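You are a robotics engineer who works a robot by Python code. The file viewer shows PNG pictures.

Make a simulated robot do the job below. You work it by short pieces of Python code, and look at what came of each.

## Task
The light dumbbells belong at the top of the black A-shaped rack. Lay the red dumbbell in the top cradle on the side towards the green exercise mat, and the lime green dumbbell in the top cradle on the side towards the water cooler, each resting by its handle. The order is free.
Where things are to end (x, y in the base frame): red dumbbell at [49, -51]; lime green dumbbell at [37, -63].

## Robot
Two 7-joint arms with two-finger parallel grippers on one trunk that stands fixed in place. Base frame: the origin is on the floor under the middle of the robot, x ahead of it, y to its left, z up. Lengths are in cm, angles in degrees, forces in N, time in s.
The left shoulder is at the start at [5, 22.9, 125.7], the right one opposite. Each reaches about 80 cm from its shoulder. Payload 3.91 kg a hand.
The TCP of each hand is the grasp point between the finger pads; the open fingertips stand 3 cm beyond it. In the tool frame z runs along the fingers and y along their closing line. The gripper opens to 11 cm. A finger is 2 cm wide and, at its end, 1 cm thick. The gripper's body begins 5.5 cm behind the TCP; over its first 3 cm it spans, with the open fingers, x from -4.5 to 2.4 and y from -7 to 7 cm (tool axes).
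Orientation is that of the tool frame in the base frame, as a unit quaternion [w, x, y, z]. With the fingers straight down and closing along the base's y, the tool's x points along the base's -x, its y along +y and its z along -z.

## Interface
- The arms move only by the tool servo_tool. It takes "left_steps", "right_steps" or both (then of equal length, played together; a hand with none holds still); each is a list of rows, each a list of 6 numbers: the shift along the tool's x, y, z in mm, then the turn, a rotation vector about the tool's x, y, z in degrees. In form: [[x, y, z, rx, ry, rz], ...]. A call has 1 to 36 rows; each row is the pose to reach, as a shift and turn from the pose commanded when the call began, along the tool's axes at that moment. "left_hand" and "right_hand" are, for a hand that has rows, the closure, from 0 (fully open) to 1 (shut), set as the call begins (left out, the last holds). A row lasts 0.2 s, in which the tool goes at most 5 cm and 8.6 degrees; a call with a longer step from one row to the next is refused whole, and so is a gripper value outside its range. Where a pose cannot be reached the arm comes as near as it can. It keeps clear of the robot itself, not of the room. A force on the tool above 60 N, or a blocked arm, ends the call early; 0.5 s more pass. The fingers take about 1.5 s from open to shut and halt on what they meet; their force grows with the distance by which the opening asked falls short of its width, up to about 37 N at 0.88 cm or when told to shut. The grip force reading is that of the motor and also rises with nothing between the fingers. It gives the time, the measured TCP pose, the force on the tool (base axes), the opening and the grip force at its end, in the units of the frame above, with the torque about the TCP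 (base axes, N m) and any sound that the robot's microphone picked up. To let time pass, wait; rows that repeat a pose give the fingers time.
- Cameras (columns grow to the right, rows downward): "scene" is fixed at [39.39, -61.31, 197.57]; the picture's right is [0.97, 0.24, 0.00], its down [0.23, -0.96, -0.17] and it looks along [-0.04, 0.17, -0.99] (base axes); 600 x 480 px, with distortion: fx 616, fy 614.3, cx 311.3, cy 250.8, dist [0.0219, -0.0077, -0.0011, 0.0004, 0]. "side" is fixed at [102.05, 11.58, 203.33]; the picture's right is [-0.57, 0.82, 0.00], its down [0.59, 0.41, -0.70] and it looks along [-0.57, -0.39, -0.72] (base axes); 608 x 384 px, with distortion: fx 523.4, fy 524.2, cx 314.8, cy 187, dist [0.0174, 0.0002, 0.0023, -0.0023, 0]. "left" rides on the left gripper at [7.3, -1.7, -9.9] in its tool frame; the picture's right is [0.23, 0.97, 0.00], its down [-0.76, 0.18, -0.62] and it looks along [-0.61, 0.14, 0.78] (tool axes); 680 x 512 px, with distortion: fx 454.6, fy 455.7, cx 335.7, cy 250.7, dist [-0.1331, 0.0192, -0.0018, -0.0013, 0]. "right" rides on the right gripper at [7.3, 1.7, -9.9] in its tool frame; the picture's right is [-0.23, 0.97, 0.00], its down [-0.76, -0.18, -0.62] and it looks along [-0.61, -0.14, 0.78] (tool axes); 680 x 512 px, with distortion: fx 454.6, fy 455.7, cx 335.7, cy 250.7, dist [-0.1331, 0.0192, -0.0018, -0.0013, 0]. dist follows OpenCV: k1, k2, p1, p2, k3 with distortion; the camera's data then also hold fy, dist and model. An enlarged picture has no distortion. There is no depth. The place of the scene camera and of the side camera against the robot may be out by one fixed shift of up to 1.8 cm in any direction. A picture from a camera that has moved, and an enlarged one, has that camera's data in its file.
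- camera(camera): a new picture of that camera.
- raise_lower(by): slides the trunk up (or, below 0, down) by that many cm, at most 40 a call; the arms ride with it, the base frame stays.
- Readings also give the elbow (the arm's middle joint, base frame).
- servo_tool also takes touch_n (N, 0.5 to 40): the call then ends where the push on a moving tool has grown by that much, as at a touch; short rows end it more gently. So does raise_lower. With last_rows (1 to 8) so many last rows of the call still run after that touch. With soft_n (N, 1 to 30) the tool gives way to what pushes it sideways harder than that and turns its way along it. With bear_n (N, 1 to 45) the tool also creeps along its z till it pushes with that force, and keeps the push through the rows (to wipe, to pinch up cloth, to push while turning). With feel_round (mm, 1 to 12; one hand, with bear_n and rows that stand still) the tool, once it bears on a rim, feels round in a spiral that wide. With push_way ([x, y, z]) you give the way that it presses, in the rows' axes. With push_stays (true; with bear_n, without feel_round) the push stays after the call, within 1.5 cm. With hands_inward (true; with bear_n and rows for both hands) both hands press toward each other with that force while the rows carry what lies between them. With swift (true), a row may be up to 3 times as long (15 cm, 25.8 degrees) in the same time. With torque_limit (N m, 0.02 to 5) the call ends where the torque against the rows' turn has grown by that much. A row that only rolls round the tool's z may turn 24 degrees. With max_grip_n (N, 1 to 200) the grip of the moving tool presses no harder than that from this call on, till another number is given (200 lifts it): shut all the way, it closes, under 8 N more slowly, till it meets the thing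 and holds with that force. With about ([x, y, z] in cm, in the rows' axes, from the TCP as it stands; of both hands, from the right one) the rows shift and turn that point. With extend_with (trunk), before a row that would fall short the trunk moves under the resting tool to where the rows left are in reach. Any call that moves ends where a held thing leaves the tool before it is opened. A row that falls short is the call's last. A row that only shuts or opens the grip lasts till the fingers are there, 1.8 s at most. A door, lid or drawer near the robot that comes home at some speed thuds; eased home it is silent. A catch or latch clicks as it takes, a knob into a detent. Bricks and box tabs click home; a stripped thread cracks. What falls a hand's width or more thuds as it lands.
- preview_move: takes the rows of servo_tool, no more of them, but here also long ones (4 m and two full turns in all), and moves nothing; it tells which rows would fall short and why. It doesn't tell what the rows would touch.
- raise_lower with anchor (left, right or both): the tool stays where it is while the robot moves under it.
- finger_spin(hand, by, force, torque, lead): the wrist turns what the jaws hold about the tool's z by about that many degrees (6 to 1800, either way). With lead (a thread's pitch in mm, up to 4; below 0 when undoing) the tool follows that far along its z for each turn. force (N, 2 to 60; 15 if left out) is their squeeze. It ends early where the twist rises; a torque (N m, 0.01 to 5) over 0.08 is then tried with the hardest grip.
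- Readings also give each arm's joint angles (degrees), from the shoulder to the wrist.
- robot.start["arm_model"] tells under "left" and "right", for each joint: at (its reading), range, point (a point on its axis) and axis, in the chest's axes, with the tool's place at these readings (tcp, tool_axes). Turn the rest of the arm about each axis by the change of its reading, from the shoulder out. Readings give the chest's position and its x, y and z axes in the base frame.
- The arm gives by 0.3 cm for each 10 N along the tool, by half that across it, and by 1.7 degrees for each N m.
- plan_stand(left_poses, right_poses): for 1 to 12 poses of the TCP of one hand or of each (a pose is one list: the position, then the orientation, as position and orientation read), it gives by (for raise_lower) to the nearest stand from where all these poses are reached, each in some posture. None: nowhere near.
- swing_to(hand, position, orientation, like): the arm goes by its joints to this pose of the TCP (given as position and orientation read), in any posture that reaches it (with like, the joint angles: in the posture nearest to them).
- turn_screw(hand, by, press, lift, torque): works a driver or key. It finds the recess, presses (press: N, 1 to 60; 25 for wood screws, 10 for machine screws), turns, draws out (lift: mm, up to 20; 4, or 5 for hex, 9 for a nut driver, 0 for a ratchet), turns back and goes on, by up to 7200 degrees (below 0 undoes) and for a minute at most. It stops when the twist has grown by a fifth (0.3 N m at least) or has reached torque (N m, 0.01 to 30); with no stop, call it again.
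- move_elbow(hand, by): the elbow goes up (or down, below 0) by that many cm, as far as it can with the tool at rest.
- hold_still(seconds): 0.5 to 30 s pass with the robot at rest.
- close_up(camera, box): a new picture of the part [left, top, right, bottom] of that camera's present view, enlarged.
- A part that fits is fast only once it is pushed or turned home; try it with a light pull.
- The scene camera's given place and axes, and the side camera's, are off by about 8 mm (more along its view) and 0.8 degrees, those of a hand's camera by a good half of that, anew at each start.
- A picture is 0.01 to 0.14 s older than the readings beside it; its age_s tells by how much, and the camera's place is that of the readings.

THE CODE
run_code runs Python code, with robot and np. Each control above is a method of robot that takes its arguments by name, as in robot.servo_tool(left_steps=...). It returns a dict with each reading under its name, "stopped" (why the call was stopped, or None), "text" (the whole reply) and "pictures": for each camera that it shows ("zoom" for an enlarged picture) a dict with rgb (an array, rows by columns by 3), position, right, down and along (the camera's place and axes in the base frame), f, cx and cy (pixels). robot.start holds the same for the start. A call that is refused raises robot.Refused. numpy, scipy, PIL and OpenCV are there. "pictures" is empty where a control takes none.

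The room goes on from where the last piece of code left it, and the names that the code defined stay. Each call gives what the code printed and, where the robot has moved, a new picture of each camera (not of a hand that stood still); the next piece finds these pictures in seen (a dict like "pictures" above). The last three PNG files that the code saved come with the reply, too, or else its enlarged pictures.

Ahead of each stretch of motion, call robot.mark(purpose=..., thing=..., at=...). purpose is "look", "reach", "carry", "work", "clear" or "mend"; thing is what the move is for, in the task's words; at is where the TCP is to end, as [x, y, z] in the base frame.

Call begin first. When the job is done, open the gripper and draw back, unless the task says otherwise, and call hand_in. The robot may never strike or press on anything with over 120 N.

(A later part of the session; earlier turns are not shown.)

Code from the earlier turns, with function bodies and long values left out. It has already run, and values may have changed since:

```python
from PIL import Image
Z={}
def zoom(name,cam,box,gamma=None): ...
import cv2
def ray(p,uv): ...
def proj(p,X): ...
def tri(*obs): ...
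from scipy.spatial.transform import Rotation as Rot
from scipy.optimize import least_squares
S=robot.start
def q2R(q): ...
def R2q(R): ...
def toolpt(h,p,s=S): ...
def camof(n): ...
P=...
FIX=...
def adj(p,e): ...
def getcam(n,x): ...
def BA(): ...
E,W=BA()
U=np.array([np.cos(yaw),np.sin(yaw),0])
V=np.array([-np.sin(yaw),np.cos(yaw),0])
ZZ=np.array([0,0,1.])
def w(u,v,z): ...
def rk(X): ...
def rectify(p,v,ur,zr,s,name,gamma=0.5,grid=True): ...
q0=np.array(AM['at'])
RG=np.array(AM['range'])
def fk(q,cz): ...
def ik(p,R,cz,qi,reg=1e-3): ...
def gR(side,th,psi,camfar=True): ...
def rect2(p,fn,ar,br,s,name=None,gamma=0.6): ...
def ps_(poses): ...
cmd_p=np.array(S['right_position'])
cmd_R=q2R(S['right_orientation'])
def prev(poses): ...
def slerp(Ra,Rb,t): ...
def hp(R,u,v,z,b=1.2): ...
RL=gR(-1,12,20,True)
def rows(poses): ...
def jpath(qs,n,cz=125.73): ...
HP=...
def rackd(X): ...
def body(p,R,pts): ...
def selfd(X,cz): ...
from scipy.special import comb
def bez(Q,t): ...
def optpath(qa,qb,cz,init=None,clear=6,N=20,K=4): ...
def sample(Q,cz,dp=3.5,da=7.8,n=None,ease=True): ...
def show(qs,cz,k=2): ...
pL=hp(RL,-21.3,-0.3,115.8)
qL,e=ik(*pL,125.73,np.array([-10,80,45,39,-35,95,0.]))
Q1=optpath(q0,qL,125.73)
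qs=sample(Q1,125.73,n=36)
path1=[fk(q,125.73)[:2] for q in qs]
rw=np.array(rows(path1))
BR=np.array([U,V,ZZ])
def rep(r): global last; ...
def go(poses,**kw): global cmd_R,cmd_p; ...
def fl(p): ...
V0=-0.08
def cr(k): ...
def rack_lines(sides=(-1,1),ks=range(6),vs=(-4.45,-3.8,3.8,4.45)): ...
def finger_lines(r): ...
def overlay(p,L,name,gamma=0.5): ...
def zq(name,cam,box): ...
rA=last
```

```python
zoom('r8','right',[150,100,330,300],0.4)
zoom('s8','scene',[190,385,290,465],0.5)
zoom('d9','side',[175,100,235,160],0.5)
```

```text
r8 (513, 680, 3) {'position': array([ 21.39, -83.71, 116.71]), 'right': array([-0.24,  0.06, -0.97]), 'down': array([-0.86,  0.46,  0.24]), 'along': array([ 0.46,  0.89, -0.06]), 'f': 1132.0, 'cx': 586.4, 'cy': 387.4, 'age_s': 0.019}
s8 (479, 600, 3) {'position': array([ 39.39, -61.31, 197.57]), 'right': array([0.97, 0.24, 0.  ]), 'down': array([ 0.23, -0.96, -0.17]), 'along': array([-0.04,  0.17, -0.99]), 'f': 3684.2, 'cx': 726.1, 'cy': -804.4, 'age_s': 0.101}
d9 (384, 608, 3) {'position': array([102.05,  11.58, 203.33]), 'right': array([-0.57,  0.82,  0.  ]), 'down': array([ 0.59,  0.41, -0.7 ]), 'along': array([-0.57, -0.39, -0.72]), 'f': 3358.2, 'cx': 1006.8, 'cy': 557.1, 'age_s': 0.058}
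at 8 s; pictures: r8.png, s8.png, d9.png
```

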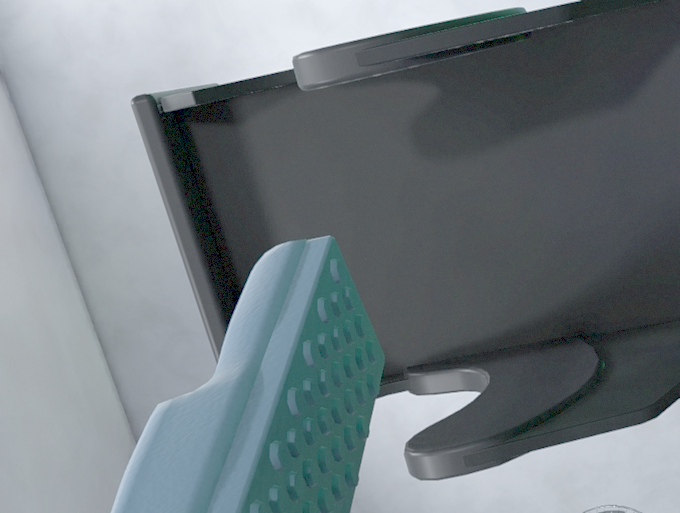

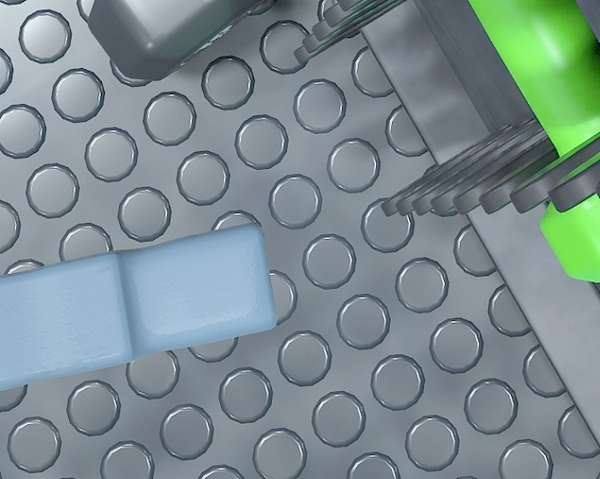

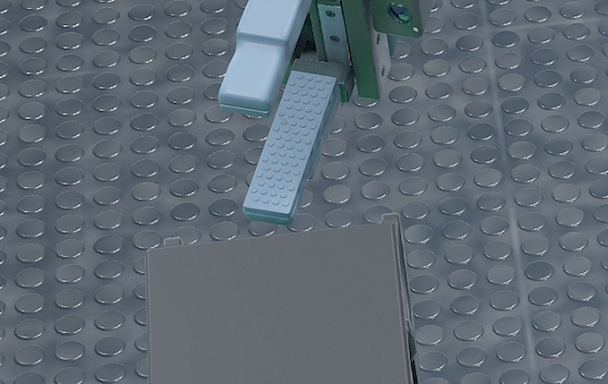

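```python
zoom('r9','right',[400,30,680,240],0.4)
zoom('l3','left',[90,90,210,210],0.5)
zoom('l4','left',[440,160,560,280],0.5)
```

```text
r9 (513, 680, 3) {'position': array([ 21.39, -83.71, 116.71]), 'right': array([-0.24,  0.06, -0.97]), 'down': array([-0.86,  0.46,  0.24]), 'along': array([ 0.46,  0.89, -0.06]), 'f': 946.8, 'cx': -134.4, 'cy': 526.5, 'age_s': 0.019}
l3 (513, 680, 3) {'position': array([ 27.85,  -4.13, 147.16]), 'right': array([-0.23,  0.97, -0.  ]), 'down': array([0.76, 0.18, 0.62]), 'along': array([ 0.61,  0.14, -0.78]), 'f': 1819.7, 'cx': 1113.7, 'cy': 677.2, 'age_s': 0.041}
l4 (513, 680, 3) {'position': array([ 27.85,  -4.13, 147.16]), 'right': array([-0.23,  0.97, -0.  ]), 'down': array([0.76, 0.18, 0.62]), 'along': array([ 0.61,  0.14, -0.78]), 'f': 1874.0, 'cx': -358.8, 'cy': 387.3, 'age_s': 0.041}
at 8 s; pictures: r9.png, l3.png, l4.png
```

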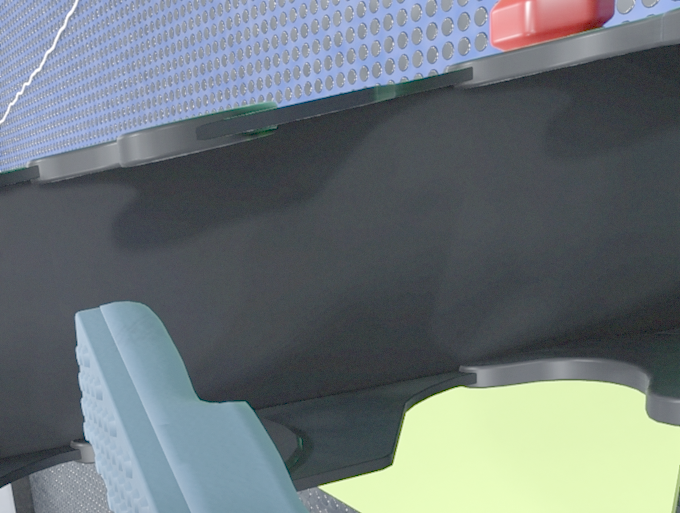

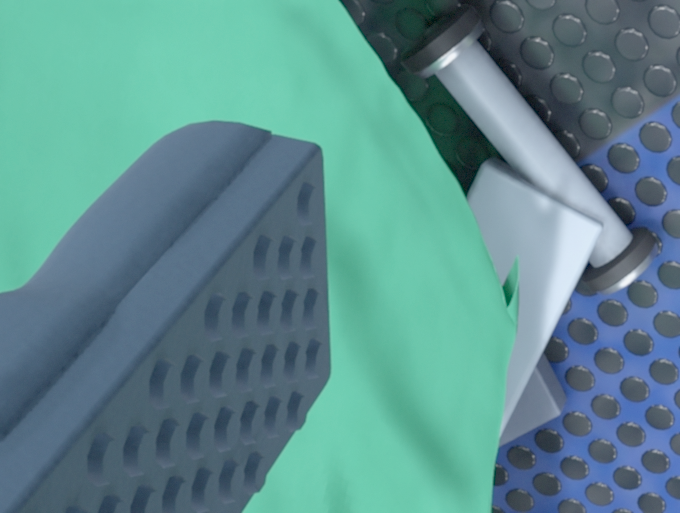

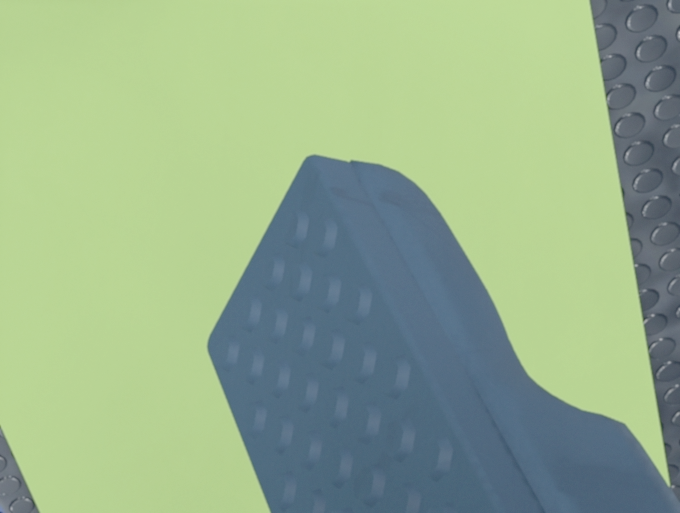

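```python
FO=[('r3',(483,43),S,'right',1,-1,0),('r3',(537,143),S,'right',-1,-1,0),('right',(520,133),S,'right',1,1,0),('right',(520,190),S,'right',-1,1,0),
('r8',(333,235),rA,'right',1,-1,0),('r8',(386,358),rA,'right',-1,-1,0),('r9',(75,312),rA,'right',1,1,0),
('l3',(322,146),S,'left',1,-1,0),('l3',(331,376),S,'left',-1,-1,0),('l4',(309,153),S,'left',1,1,0),('l4',(207,347),S,'left',-1,1,0),
('s8',(260,222),rA,'right',-1,-1,.3),('s8',(278,326),rA,'right',1,-1,.3),
('d9',(243,207),rA,'right',1,1,0),('d9',(291,213),rA,'right',-1,1,0),('d9',(221,110),rA,'right',1,-1,0),('d9',(268,117),rA,'right',-1,-1,0)]
P['c2']=([('s1',(308,356)),('d2',(193,61)),('r3',(72,475)),('r8',(130,97))],None,2.5)
def BA2():
    names=list(P)
    x0=np.r_[E,np.concatenate([tri(*[(getcam(n,E),uv) for n,uv in P[k][0]])[0] for k in names]),0,0,0]
    def res(x,v=False):
        r=[x[0:3]/.5,x[3:6]/np.array([.45,.45,.7]),x[6:9]/.5,x[9:12]/np.array([.45,.45,.7]),x[12:15]/.3,x[15:18]/.3,x[18:21]/.3,x[21:24]/.3,x[24:27]/.9,x[-3:]/np.array([.05,.15,.15])]
        cc={}
        def g(n):
            if n not in cc: cc[n]=getcam(n,x)
            return cc[n]
        for j,k in enumerate(names):
            X=x[27+3*j:30+3*j];obs,z,s=P[k]
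            e=[(proj(g(n),X)[0]-uv) for n,uv in obs]
            r+= [a/s for a in e]
            if z is not None:r.append([(X[2]-z)/.15])
            if v:print(k,rk(X),np.round(np.concatenate(e),1))
        for n,uv,X,s in FIX:
            e=proj(g(n),X)[0]-uv;r.append(e/s)
            if v:print('fix',n,e)
        for n,uv,st,h,sx,sy,o in FO:
            X=toolpt(h,(sx*(1+x[-3]),sy*(st[h+'_grip_width']/2+x[-2]+o),3+x[-1]),st)
            e=proj(g(n),X)[0]-uv;r.append(e/3)
            if v:print('fing',n,e)
        return np.concatenate(r)
    so=least_squares(res,x0);res(so.x,True);print(so.x[:24].reshape(4,6),so.x[24:27],so.x[-3:],so.cost)
    return so.x[:27],{k:so.x[27+3*j:30+3*j] for j,k in enumerate(names)}
E_old=E.copy()
E,W=BA2()
C=np.array([W['c%d'%i] for i in range(4)]);print(C.mean(0),rk(C.mean(0)))
```

```text
mat [72.16 24.42  1.36] [-0.4 -1.4 -2.1 -1.6  0.3  2.2]
lab [76.57 29.85  1.13] [ 0.2 -0.   0.2 -0.2 -0.3 -0.1]
st0 [58.44  8.89  0.01] [ 0.2  0.4  0.   0.4  0.4 -0.5]
st5 [75.92  8.84  0.  ] [-0.1  0.4  0.4  0.4  0.  -0.3]
mat2 [79.04 84.99  1.1 ] [-0.1 -0.5 -0.5  0. ]
f1 [23.85 26.68  6.1 ] [-0.2  0.1  0.2  0.1]
f2 [27.52 26.72  5.68] [-0.8  0.5  0.8  0.5]
f3 [-27.95  26.58   6.52] [ 0.2  0.3  0.5 -0.2]
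f4 [-24.1   26.51   7.05] [-0.3 -0.4 -0.8  0.2]
b1 [-36.99  27.33   7.97] [ 0.4  0.6  1.2 -0.4]
b2 [-35.25  10.82   8.28] [ 0.4  0.6  1.2 -0.3]
t1 [-10.46  23.65   8.34] [-0.7 -1.  -1.8  0.5]
g2 [ 1.52 25.71  7.58] [ 0.3  0.4  0.9 -0.3]
c0 [  4.45   4.51 123.74] [ 0.1  0.2  0.2 -0. ]
c1 [  4.49  -4.14 123.97] [ 0.5  0.7  0.8 -0.1]
c2 [ -4.82  -4.29 123.95] [ 2.3  2.4 -2.2  1.3 -0.3 -1.9 -0.4  2.3]
c3 [ -4.75   4.6  123.91] [-1.6  0.3 -0.8 -1.2  1.6  0.2]
rn [14.74  6.64 74.02] [-0.3  0.3  1.   0.2 -0.4 -0.5]
rlab [14.76  7.89 73.67] [-0.2  0.4  0.2 -0.2]
ln [-15.23   7.01  74.19] [ 0.4  0.3 -1.3 -0.6  1.2 -0.2]
fix d6 [ 0.66 -0.01]
fix d6 [-0.26 -0.32]
fix d7 [0.64 0.78]
fix d7 [-0.98  0.62]
fing r3 [-2.37 -6.85]
fing r3 [-0.1  -5.66]
fing right [ 1.02 -3.14]
fing right [ 0.37 -2.96]
fing r8 [0.67 4.13]
fing r8 [-0.14  3.67]
fing r9 [0.41 3.77]
fing l3 [ 0.22 -1.45]
fing l3 [0.02 3.57]
fing l4 [ 0.7  -0.51]
fing l4 [-0.94 -1.53]
fing s8 [0.29 1.94]
fing s8 [-1.23 -4.78]
fing d9 [ 0.29 -0.71]
fing d9 [-1.68  0.85]
fing d9 [ 0.76 -0.26]
fing d9 [1.57 0.54]
[[ 0.2  -0.6   0.09 -0.39 -0.25  0.27]
 [-0.04  0.82 -0.27 -0.16  0.21 -0.18]
 [-0.32  0.23  0.04  0.31 -0.    0.25]
 [ 0.11  0.23 -0.07 -0.23 -0.4   0.45]] [-0.73  0.6  -0.63] [-0.02  0.09 -0.09] 27.57339378373358
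[ 42.82 -56.98 123.89] [ -0.16   0.17 123.89]
at 8 s; pictures: none, as the robot has not moved
```

```python
def camstate(n,st,h):
    R=q2R(st[h+'_orientation']);d=dict(st);d[h+'_position']=np.array(Z[n]['position'])-R@np.array([7.3,1.7 if h=='right' else -1.7,-9.9]);return d
FO=[(n,uv,camstate(n,st,h) if camof(n)==h else st,h,a,b,c) for n,uv,st,h,a,b,c in FO]
print(camstate('r8',rA,'right')['right_position'],rA['right_position'],cmd_p)
E,W=BA2()
C=np.array([W['c%d'%i] for i in range(4)]);print(C.mean(0),rk(C.mean(0)))
rectify(getcam('r3',E),4.6,(-17,17),(100,128),22,'a1')
a=rect2(getcam('s2',E),lambda a,b:w(a,b,0*a+74.3),(-22,-8),(-10,10),36)
b=rect2(getcam('s3',E),lambda a,b:w(a,b,0*a+74.1),(8,22),(-10,10),36)
Image.fromarray(np.hstack([a,b])).save('a2.png')
rect2(getcam('r7',E),lambda a,b:w(a,0*a+3.95,b),(-15,0),(104,126),36,'a3',0.4)
```

```text
[ 27.32 -72.83 115.91] [27.24, -72.86, 115.98] [ 27.13 -72.75 116.03]
mat [71.96 24.41  1.34] [-0.4 -1.4 -2.1 -1.6  0.2  2.2]
lab [76.36 29.85  1.12] [ 0.2  0.   0.3 -0.2 -0.4 -0.1]
st0 [58.25  8.9   0.01] [ 0.2  0.4  0.   0.5  0.4 -0.5]
st5 [75.71  8.85 -0.  ] [-0.2  0.4  0.5  0.5  0.  -0.4]
mat2 [78.82 84.94  1.1 ] [-0.1 -0.5 -0.4  0. ]
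f1 [23.7  26.68  6.09] [-0.1  0.   0.   0. ]
f2 [27.36 26.72  5.68] [-0.7  0.4  0.6  0.4]
f3 [-28.11  26.59   6.48] [ 0.2  0.3  0.5 -0.2]
f4 [-24.27  26.53   7.02] [-0.3 -0.4 -0.8  0.2]
b1 [-37.16  27.34   7.94] [ 0.4  0.6  1.2 -0.4]
b2 [-35.42  10.82   8.23] [ 0.4  0.6  1.2 -0.3]
t1 [-10.62  23.67   8.3 ] [-0.7 -1.  -1.8  0.5]
g2 [ 1.36 25.73  7.53] [ 0.2  0.3  0.8 -0.2]
c0 [  4.46   4.52 123.73] [ 0.1  0.1  0.1 -0. ]
c1 [  4.49  -4.13 123.94] [ 0.4  0.6  0.7 -0.1]
c2 [ -4.8   -4.28 123.9 ] [ 2.4  2.2 -2.2  1.9 -0.6 -2.1 -0.7  2.3]
c3 [ -4.73   4.61 123.88] [-1.3  0.1 -0.7 -0.7  1.1  0.2]
rn [14.65  6.67 73.99] [-0.3 -0.2  0.4 -0.4 -0.1  0.1]
rlab [14.68  8.05 73.86] [-0.1  0.1  0.1 -0.1]
ln [-15.28   7.01  74.17] [ 0.4  0.5 -1.6 -0.7  1.4 -0.4]
fix d6 [ 0.7  -0.19]
fix d6 [-0.17 -0.48]
fix d7 [0.58 0.57]
fix d7 [-0.91  0.5 ]
fing r3 [ 0.02 -1.18]
fing r3 [ 1.71 -1.1 ]
fing right [0.35 0.16]
fing right [-0.24 -0.25]
fing r8 [-0.69  0.24]
fing r8 [-1.38  0.09]
fing r9 [0.69 0.07]
fing l3 [ 0.26 -1.56]
fing l3 [0.03 2.82]
fing l4 [0.61 0.04]
fing l4 [-0.79 -1.43]
fing s8 [0.22 2.23]
fing s8 [-1.33 -4.62]
fing d9 [ 0.38 -0.75]
fing d9 [-1.64  0.82]
fing d9 [ 0.78 -0.7 ]
fing d9 [1.55 0.11]
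[[ 0.16 -0.66  0.1  -0.36 -0.26  0.21]
 [ 0.01  0.8  -0.3  -0.14  0.23 -0.1 ]
 [-0.3   0.18  0.01  0.35 -0.12  0.25]
 [ 0.16  0.15 -0.09 -0.15 -0.4   0.52]] [-0.7   0.68 -0.68] [-0.02  0.1  -0.1 ] 19.595751533504565
[ 42.82 -56.97 123.86] [ -0.14   0.18 123.86]
at 8 s; pictures: a1.png, a2.png, a3.png
```

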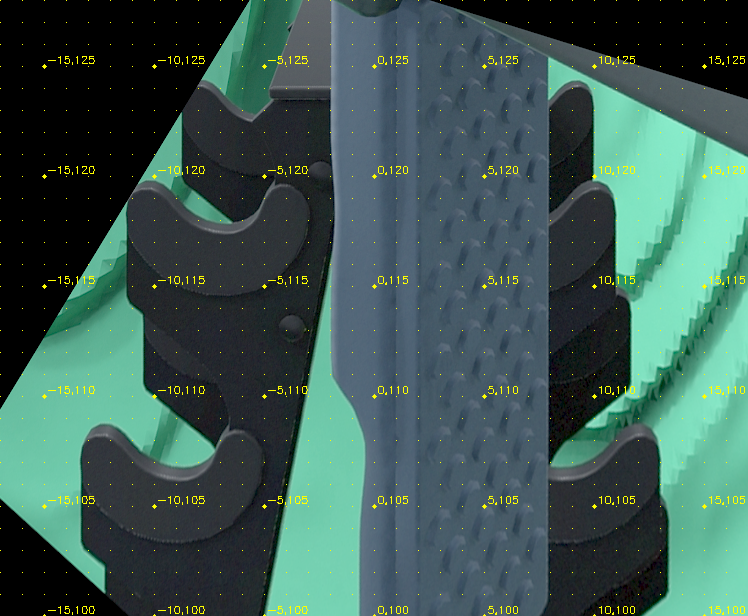

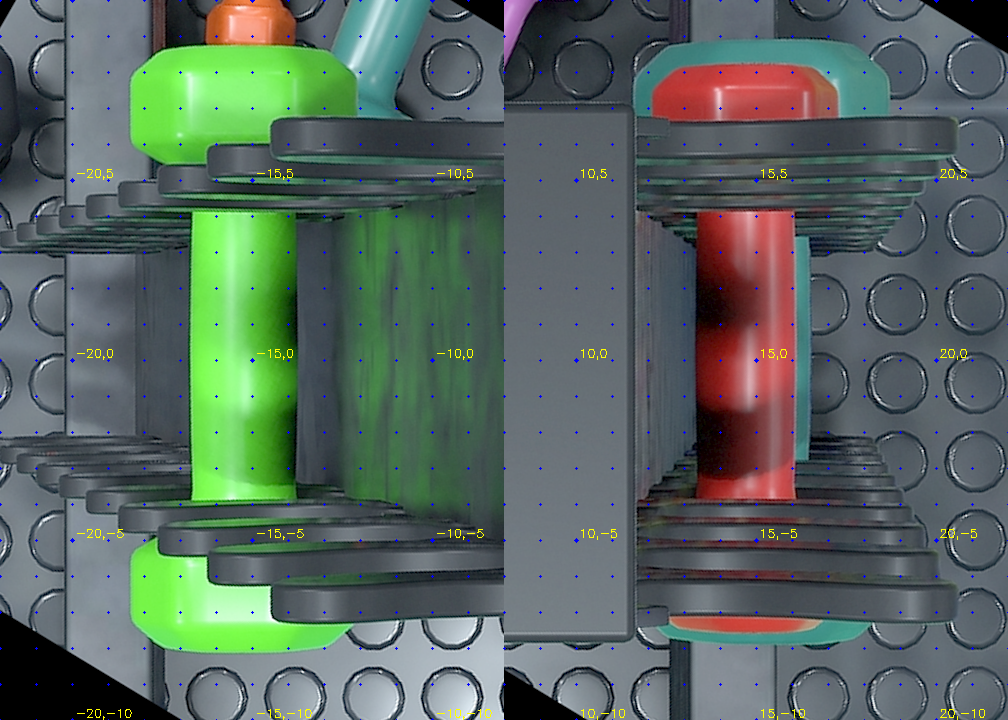

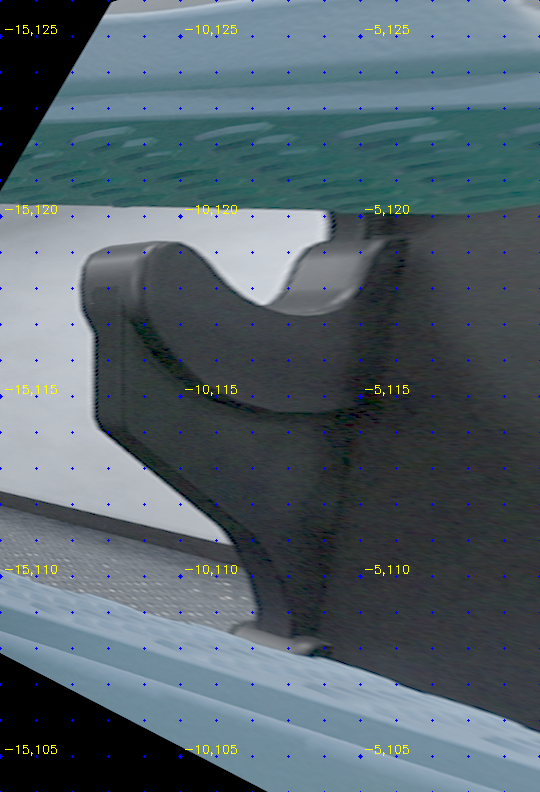

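```python
def trunk(by,**kw):
    global cmd_p
    z0=last['chest position'][2]
    r=robot.raise_lower(by=by,**kw)
    cmd_p=cmd_p+ZZ*(by if r['stopped'] is None else r['chest position'][2]-z0)
    rep(r);return r
r=trunk(-40)
print(r['text'])
```

```text
stopped None t 12.8 rk [-22.38  -0.12  76.18] err [ 0.02 -0.23  0.15] rot err [-0.08  0.11  0.27]
  F [-0.92 -0.35 -0.8 ] T [ 0.04  0.02 -0.03] w 6.02 0.0 q [-24.3, 67.4, 69.4, 42.2, -56.7, 96.6, 4.6] elbow [1.5, -52.04, 76.02] chest [0.05, 0.1, 85.62]
time: 12.8
left_position: [35.16, -2.5, 97.31]
left_orientation: [0.0, 0.0, 1.0, -0.001]
left_contact_force: [-0.6, 1.2, -0.3]
left_torque: [0.03, -0.01, 0.0]
left_grip_width: 10.98
left_finger_force: 0.1
left_joint angles: [132.4, 7.6, -85.6, 77.9, -49.5, 106.3, -101.9]
left_elbow: [27.79, 25.18, 106.65]
right_position: [27.31, -72.9, 76.18]
right_orientation: [-0.521, 0.667, -0.392, 0.361]
right_contact_force: [-0.4, -0.9, -0.8]
right_torque: [0.01, 0.04, -0.03]
right_grip_width: 6.02
right_finger_force: 0.0
right_joint angles: [-24.3, 67.4, 69.4, 42.2, -56.7, 96.6, 4.6]
right_elbow: [1.5, -52.04, 76.02]
trunk travel left (down, up): [-7.7, 42.6]
chest position: [0.05, 0.1, 85.62]
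chest axes: [[1.0, 0.0, 0.0001], [0.0, 1.0, 0.0], [-0.0001, 0.0, 1.0]]
at 13 s; pictures: scene, right, left, side
```

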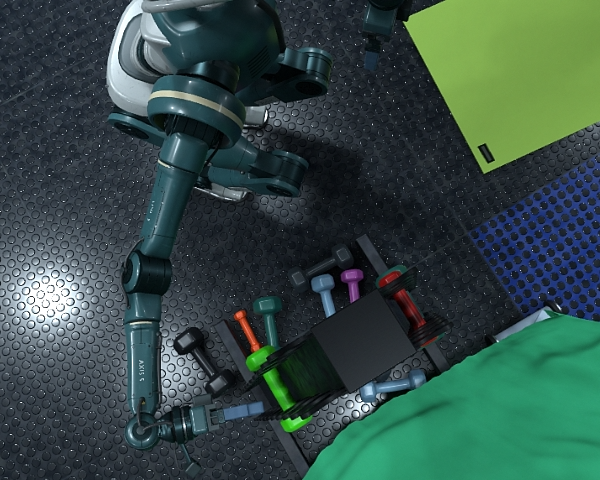

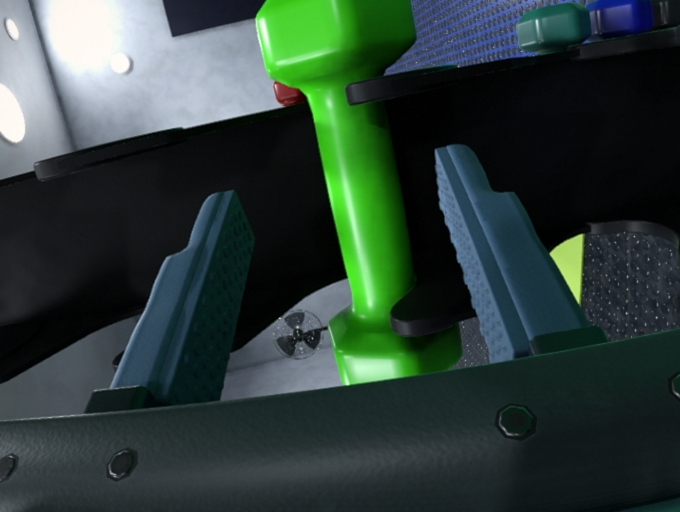

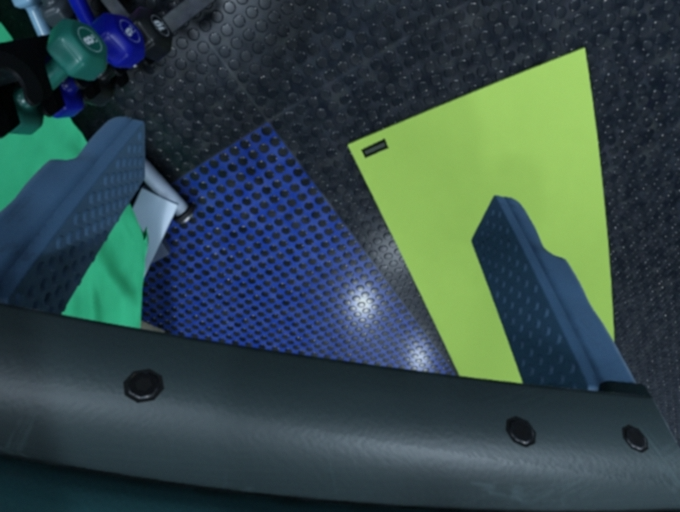

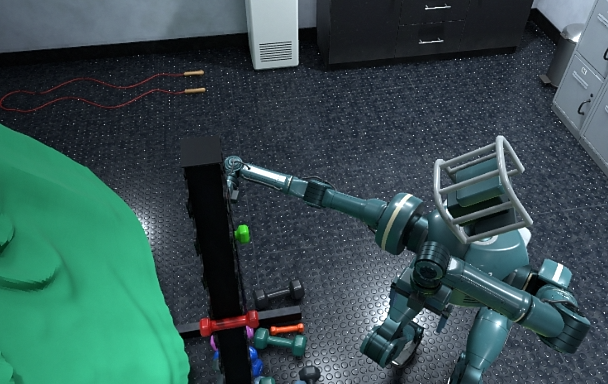

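```python
rB=last
p=zq('r10','right',[130,0,620,400])
print(rk(camstate('r10',rB,'right')['right_position']),rk(cmd_p))
rect2(p,lambda a,b:w(0*a-15.25,a,b),(-10,10),(67,82),40,'a1',0.5)
rect2(p,lambda a,b:w(a,0*a+4.05,b),(-23,-8),(64,88),32,'a2',0.4)
p=zq('s9','scene',[205,335,325,445])
overlay(p,finger_lines(last),'a3')
```

```text
[-22.19  -0.12  76.04] [-22.4    0.11  76.03]
at 13 s; pictures: a1.png, a2.png, a3.png
```

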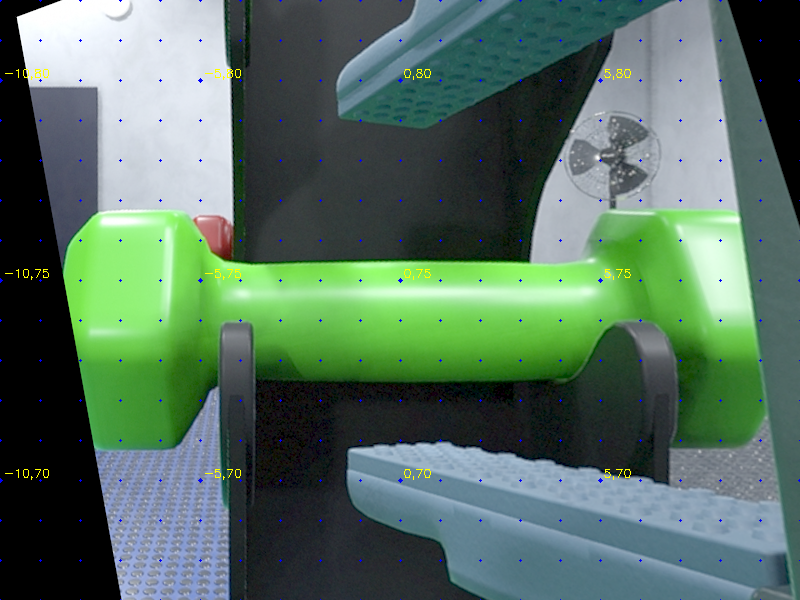

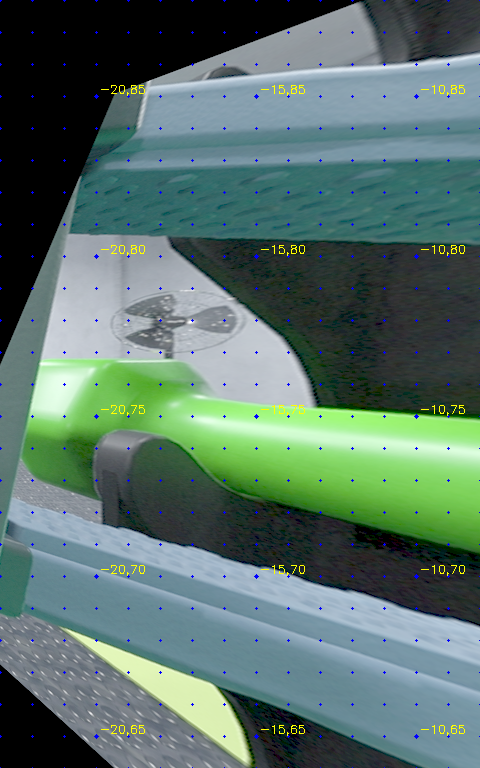

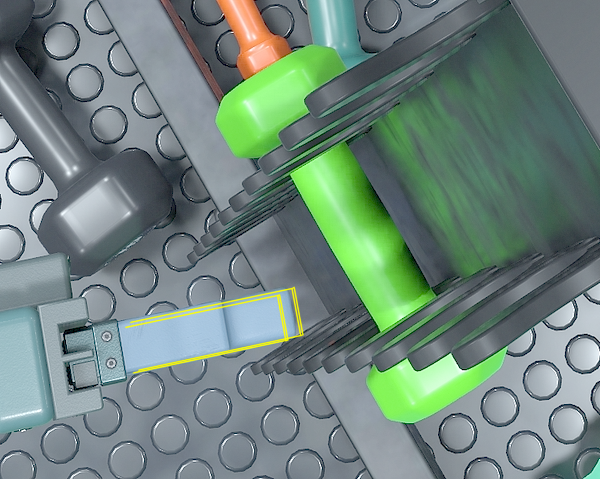

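```python
def line(pb,Rb,n):
    t=np.linspace(0,1,n+1)[1:];s=t*t*(3-2*t)*0.6+0.4*t
    return [(cmd_p+(pb-cmd_p)*a,slerp(cmd_R,Rb,a)) for a in s]
gL=hp(RL,-15.3,0.3,74.0,1.35)
robot.mark(purpose='reach',thing='lime green dumbbell',at=fl(gL[0]))
r=go(line(*gL,7),touch_n=7)
if r['stopped'] is None:
    r=go([gL],right_hand=1.0)
    overlay(zq('s10','scene',[215,335,335,445]),finger_lines(last),'a3')
```

```text
stopped None t 15.7 rk [-16.57   0.62  74.28] err [-0.03 -0.14  0.02] rot err [-0.08  0.03  0.09]
  F [-0.71 -0.28 -0.7 ] T [-0.01  0.01 -0.01] w 6.02 0.0 q [-23.8, 58.4, 65.6, 61.4, -57.3, 86.4, 11.2] elbow [-0.37, -50.36, 72.1] chest [0.05, 0.1, 85.62]
stopped None t 16.4 rk [-16.57   0.62  74.31] err [-0.03 -0.14  0.05] rot err [-0.07 -0.04  0.05]
  F [ 0.21 -0.49  0.9 ] T [ 0.   -0.01  0.02] w 2.87 36.9 q [-23.8, 58.4, 65.6, 61.4, -57.3, 86.4, 11.2] elbow [-0.37, -50.36, 72.1] chest [0.05, 0.1, 85.63]
at 16 s; pictures: scene, right, side, a3.png
```

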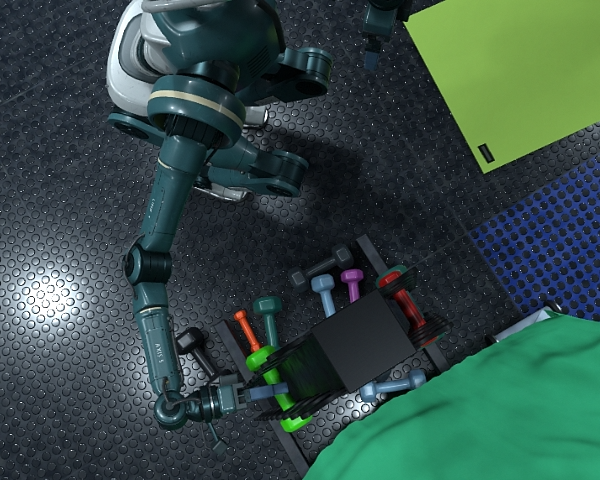

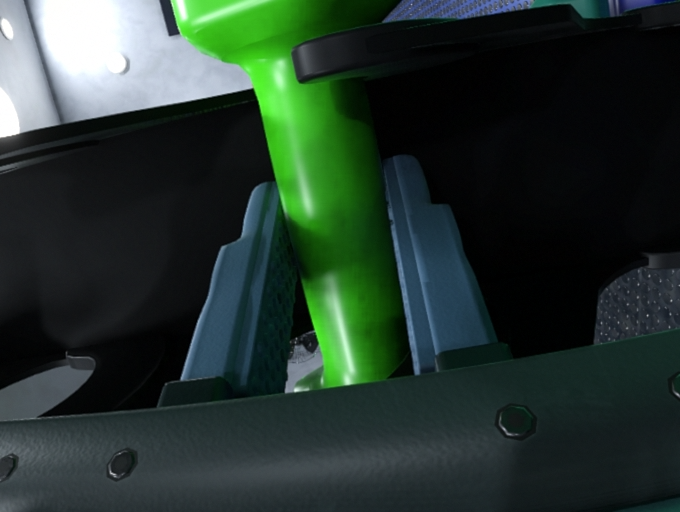

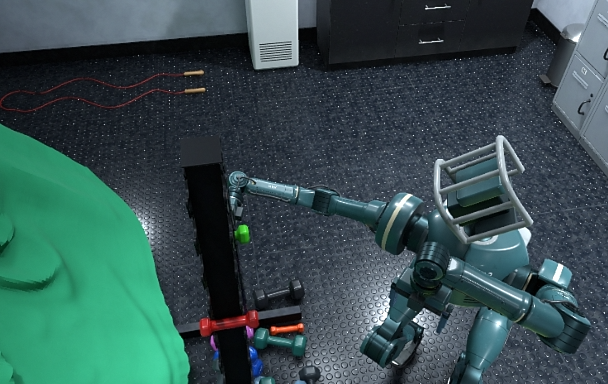

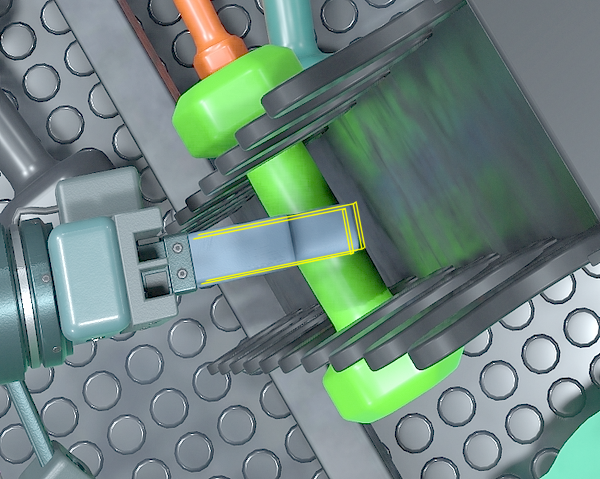

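```python
def off(g,side,pts,dv=0): return [(g[0]+side*o*U+z*ZZ+dv*V,g[1]) for o,z in pts]
EX=[(0.03,0.45),(0.15,1.05),(0.5,1.75),(1.1,2.45),(2.0,3.25),(3.1,4.2),(4.2,5.3),(5.0,6.7),(5.3,8.1),(5.4,9.0)]
tL=(gL[0]+8.2*U+44.75*ZZ,RL)
robot.mark(purpose='carry',thing='lime green dumbbell',at=fl(tL[0]))
r=go(off(gL,-1,EX))
```

```text
stopped None t 18.9 rk [-21.86   0.49  83.13] err [ 0.08 -0.27 -0.13] rot err [0.08 0.07 0.07]
  F [  0.78  -0.21 -13.8 ] T [ 0.07  0.18 -0.04] w 2.87 37.3 q [-28.6, 69.9, 80.2, 49.0, -58.6, 97.1, 15.6] elbow [1.14, -52.62, 77.78] chest [0.06, -0.09, 85.74]
at 19 s; pictures: scene, right, side
```

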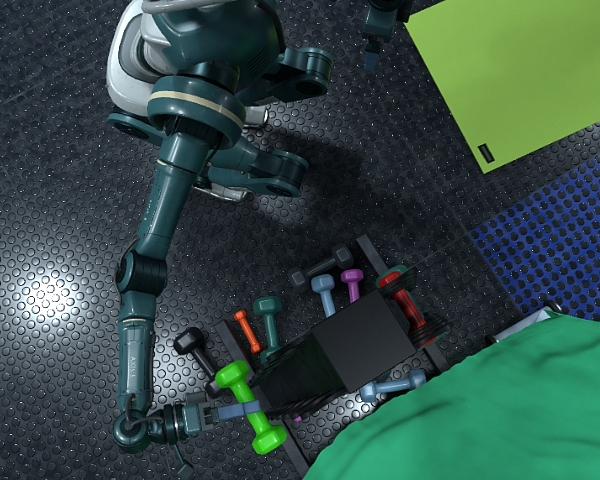

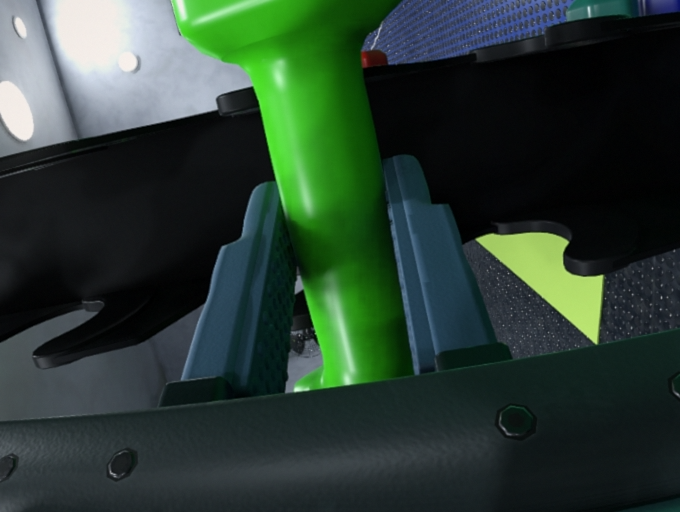

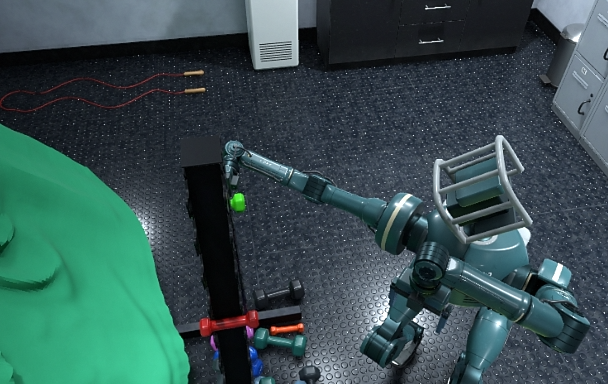

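```python
imC=seen['right']['rgb'].copy()
r=trunk(40)
p=zq('s11','scene',[165,320,365,480])
rect2(p,lambda a,b:w(a,b,0*a+122.8),(-27,-2),(-10,10),36,'a1')
p=zq('r11','right',[130,0,620,400])
rect2(p,lambda a,b:w(0*a-20.65,a,b),(-10,10),(115,130),40,'a2',0.5)
p=zq('d10','side',[160,85,250,175])
rect2(p,lambda a,b:w(0*a-20.65,a,b),(-10,10),(110,130),36,'a3',0.5)
```

```text
stopped None t 24.4 rk [-21.97   0.36 123.03] err [-0.03 -0.4  -0.23] rot err [ 0.11 -0.09  0.07]
  F [ -0.64  -0.07 -13.6 ] T [0.04 0.16 0.03] w 2.87 37.2 q [-28.3, 69.9, 79.8, 48.8, -58.7, 97.1, 15.4] elbow [1.2, -52.73, 117.56] chest [0.07, -0.17, 125.65]
at 24 s; pictures: scene, right, left, side, a1.png, a2.png, a3.png
```

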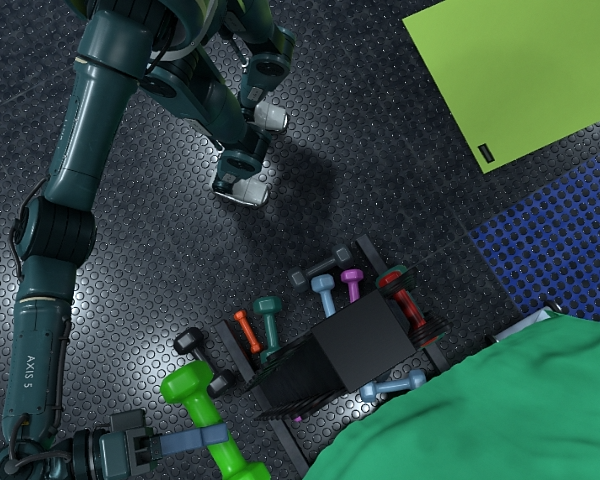

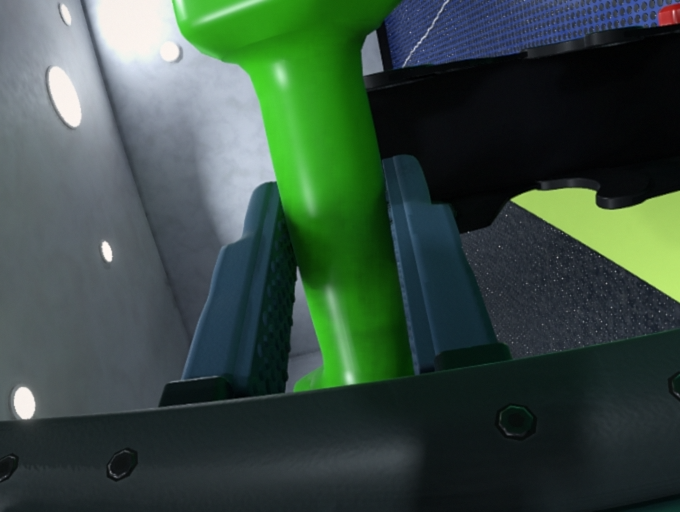

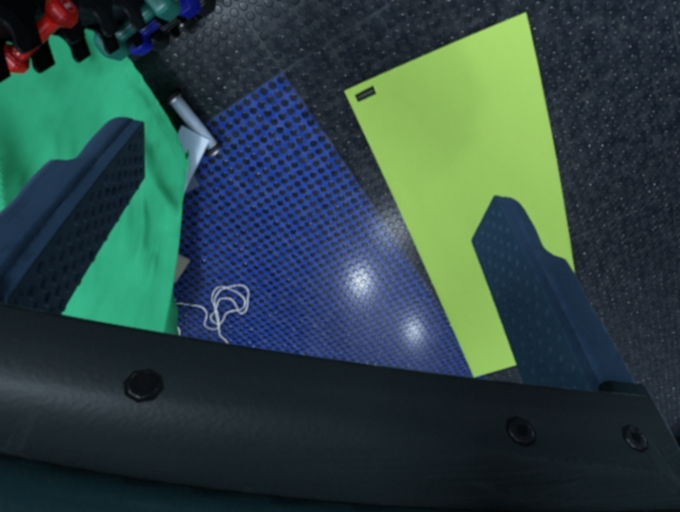

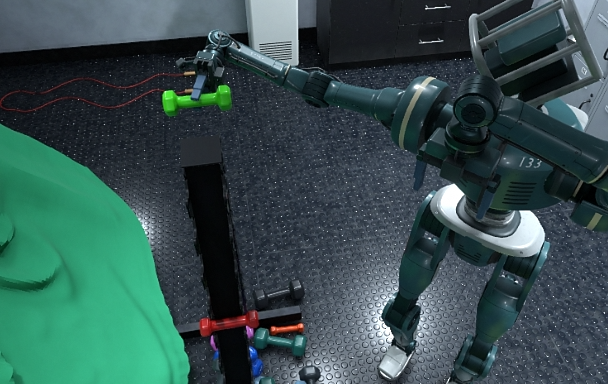

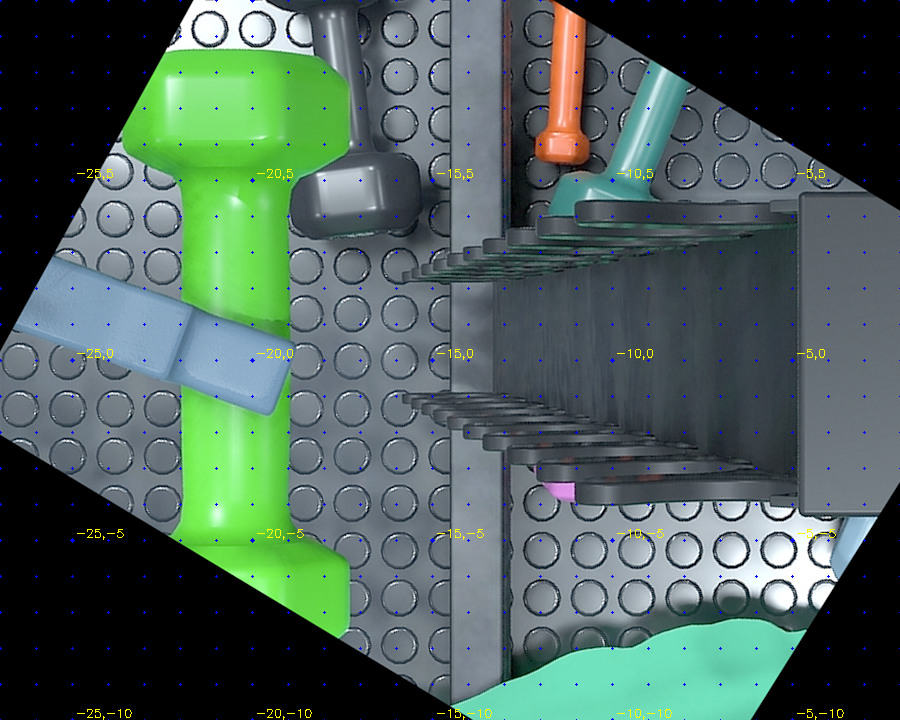

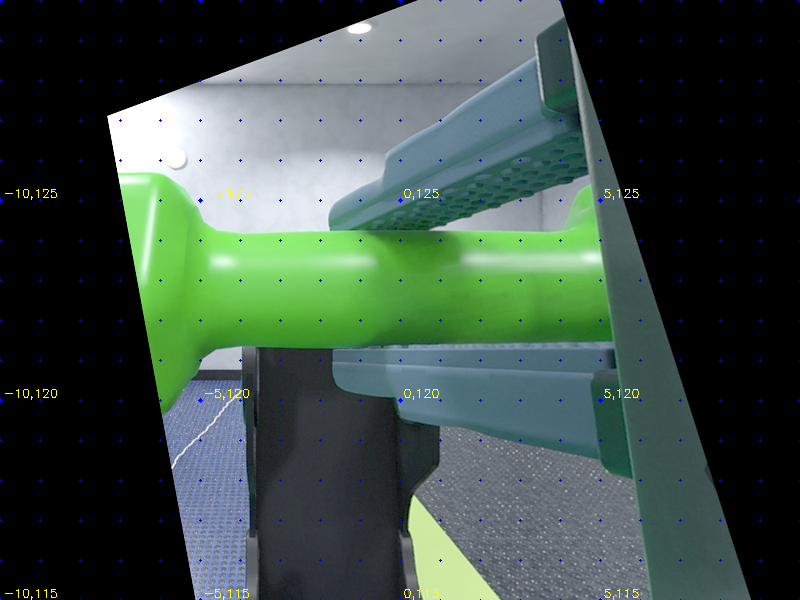

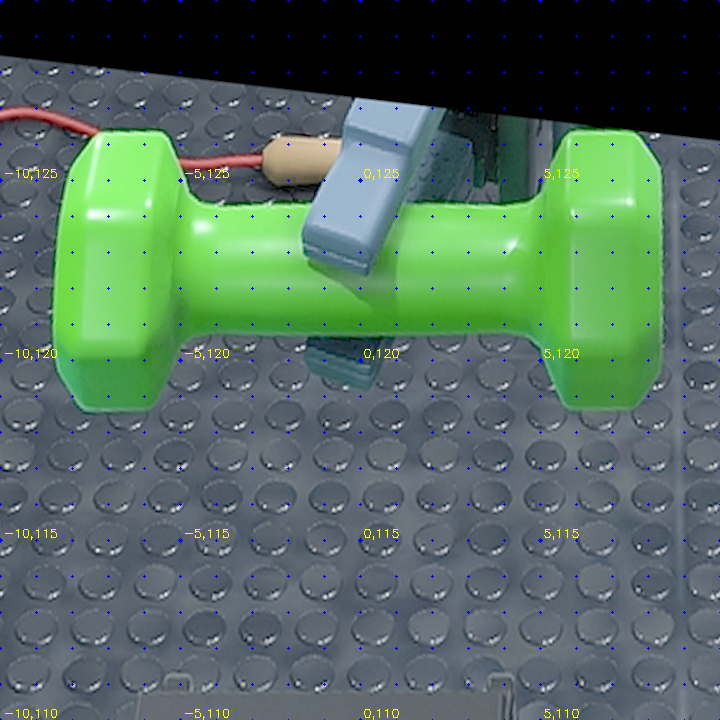

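```python
tL=(gL[0]+7.95*U+44.8*ZZ+0.13*V,RL)
print(BR@(cmd_p-tL[0]))
IN=[(12.6,4.2),(11.0,4.2),(9.0,4.2),(7.0,4.15),(5.1,4.05),(3.4,3.8),(2.0,3.3),(1.0,2.6),(0.35,1.8),(0.05,1.1)]
r=go(off(tL,-1,IN))
if r['stopped'] is None and abs(r['right_contact_force'][2]+13.5)<4:
    r=go(off(tL,-1,[(0,0.8),(0,0.55),(0,0.35),(0,0.2),(0,0.05),(0,-0.1),(0,-0.25)]),touch_n=10)
p=zq('s12','scene',[230,300,390,440])
rect2(p,lambda a,b:w(a,b,0*a+118.8),(-20,2),(-10,10),36,'a1')
```

```text
[-13.35  -0.13   4.2 ]
stopped None t 27.5 rk [ -8.52   0.8  120.11] err [ 0.12 -0.09 -0.05] rot err [0.08 0.07 0.07]
  F [ -0.28  -0.57 -12.9 ] T [0.02 0.21 0.02] w 2.87 36.7 q [-25.0, 59.7, 63.6, 79.4, -57.8, 74.1, 26.0] elbow [-0.11, -50.56, 112.65] chest [0.09, -0.15, 125.66]
time: 29.7
left_position: [35.31, -2.53, 137.19]
left_orientation: [0.0, 0.0, 1.0, -0.001]
left_contact_force: [0.2, 0.4, 0.2]
left_torque: [0.0, 0.0, 0.01]
left_grip_width: 10.98
left_finger_force: 0.1
left_joint angles: [132.2, 7.6, -85.6, 78.0, -49.7, 106.3, -101.9]
left_elbow: [27.6, 25.24, 146.67]
right_position: [36.68, -62.41, 119.14]
right_orientation: [-0.521, 0.665, -0.393, 0.362]
right_contact_force: [-0.4, 2.2, -8.9]
right_torque: [-0.16, 0.03, 0.08]
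right_grip_width: 2.87
right_finger_force: 36.9
right_joint angles: [-24.6, 58.8, 62.4, 79.3, -57.8, 73.7, 24.6]
right_elbow: [0.01, -50.09, 112.19]
right joints allow a turn about the tool's z of: [160.0, -200.0]
trunk travel left (down, up): [-47.7, 2.6]
chest position: [0.08, -0.12, 125.63]
chest axes: [[1.0, 0.0, -0.0007], [0.0, 1.0, 0.0006], [0.0007, -0.0006, 1.0]]
stopped in row 7 (right hand): the force on the tool changed by as much as was asked; the commanded pose now lies on the row's line, as far along as the tool got
stopped stopped in row 7 (right hand): the force on the tool changed by as much as was asked; the commanded pose now lies on the row's line, as far along as the tool got t 29.7 rk [ -8.34   0.67 119.14] err [0. 0. 0.] rot err [0. 0. 0.]
  F [ 1.27  1.84 -8.9 ] T [-0.09  0.13  0.08] w 2.87 36.9 q [-24.6, 58.8, 62.4, 79.3, -57.8, 73.7, 24.6] elbow [0.01, -50.09, 112.19] chest [0.08, -0.12, 125.63]
at 30 s; pictures: scene, right, side, a1.png
```

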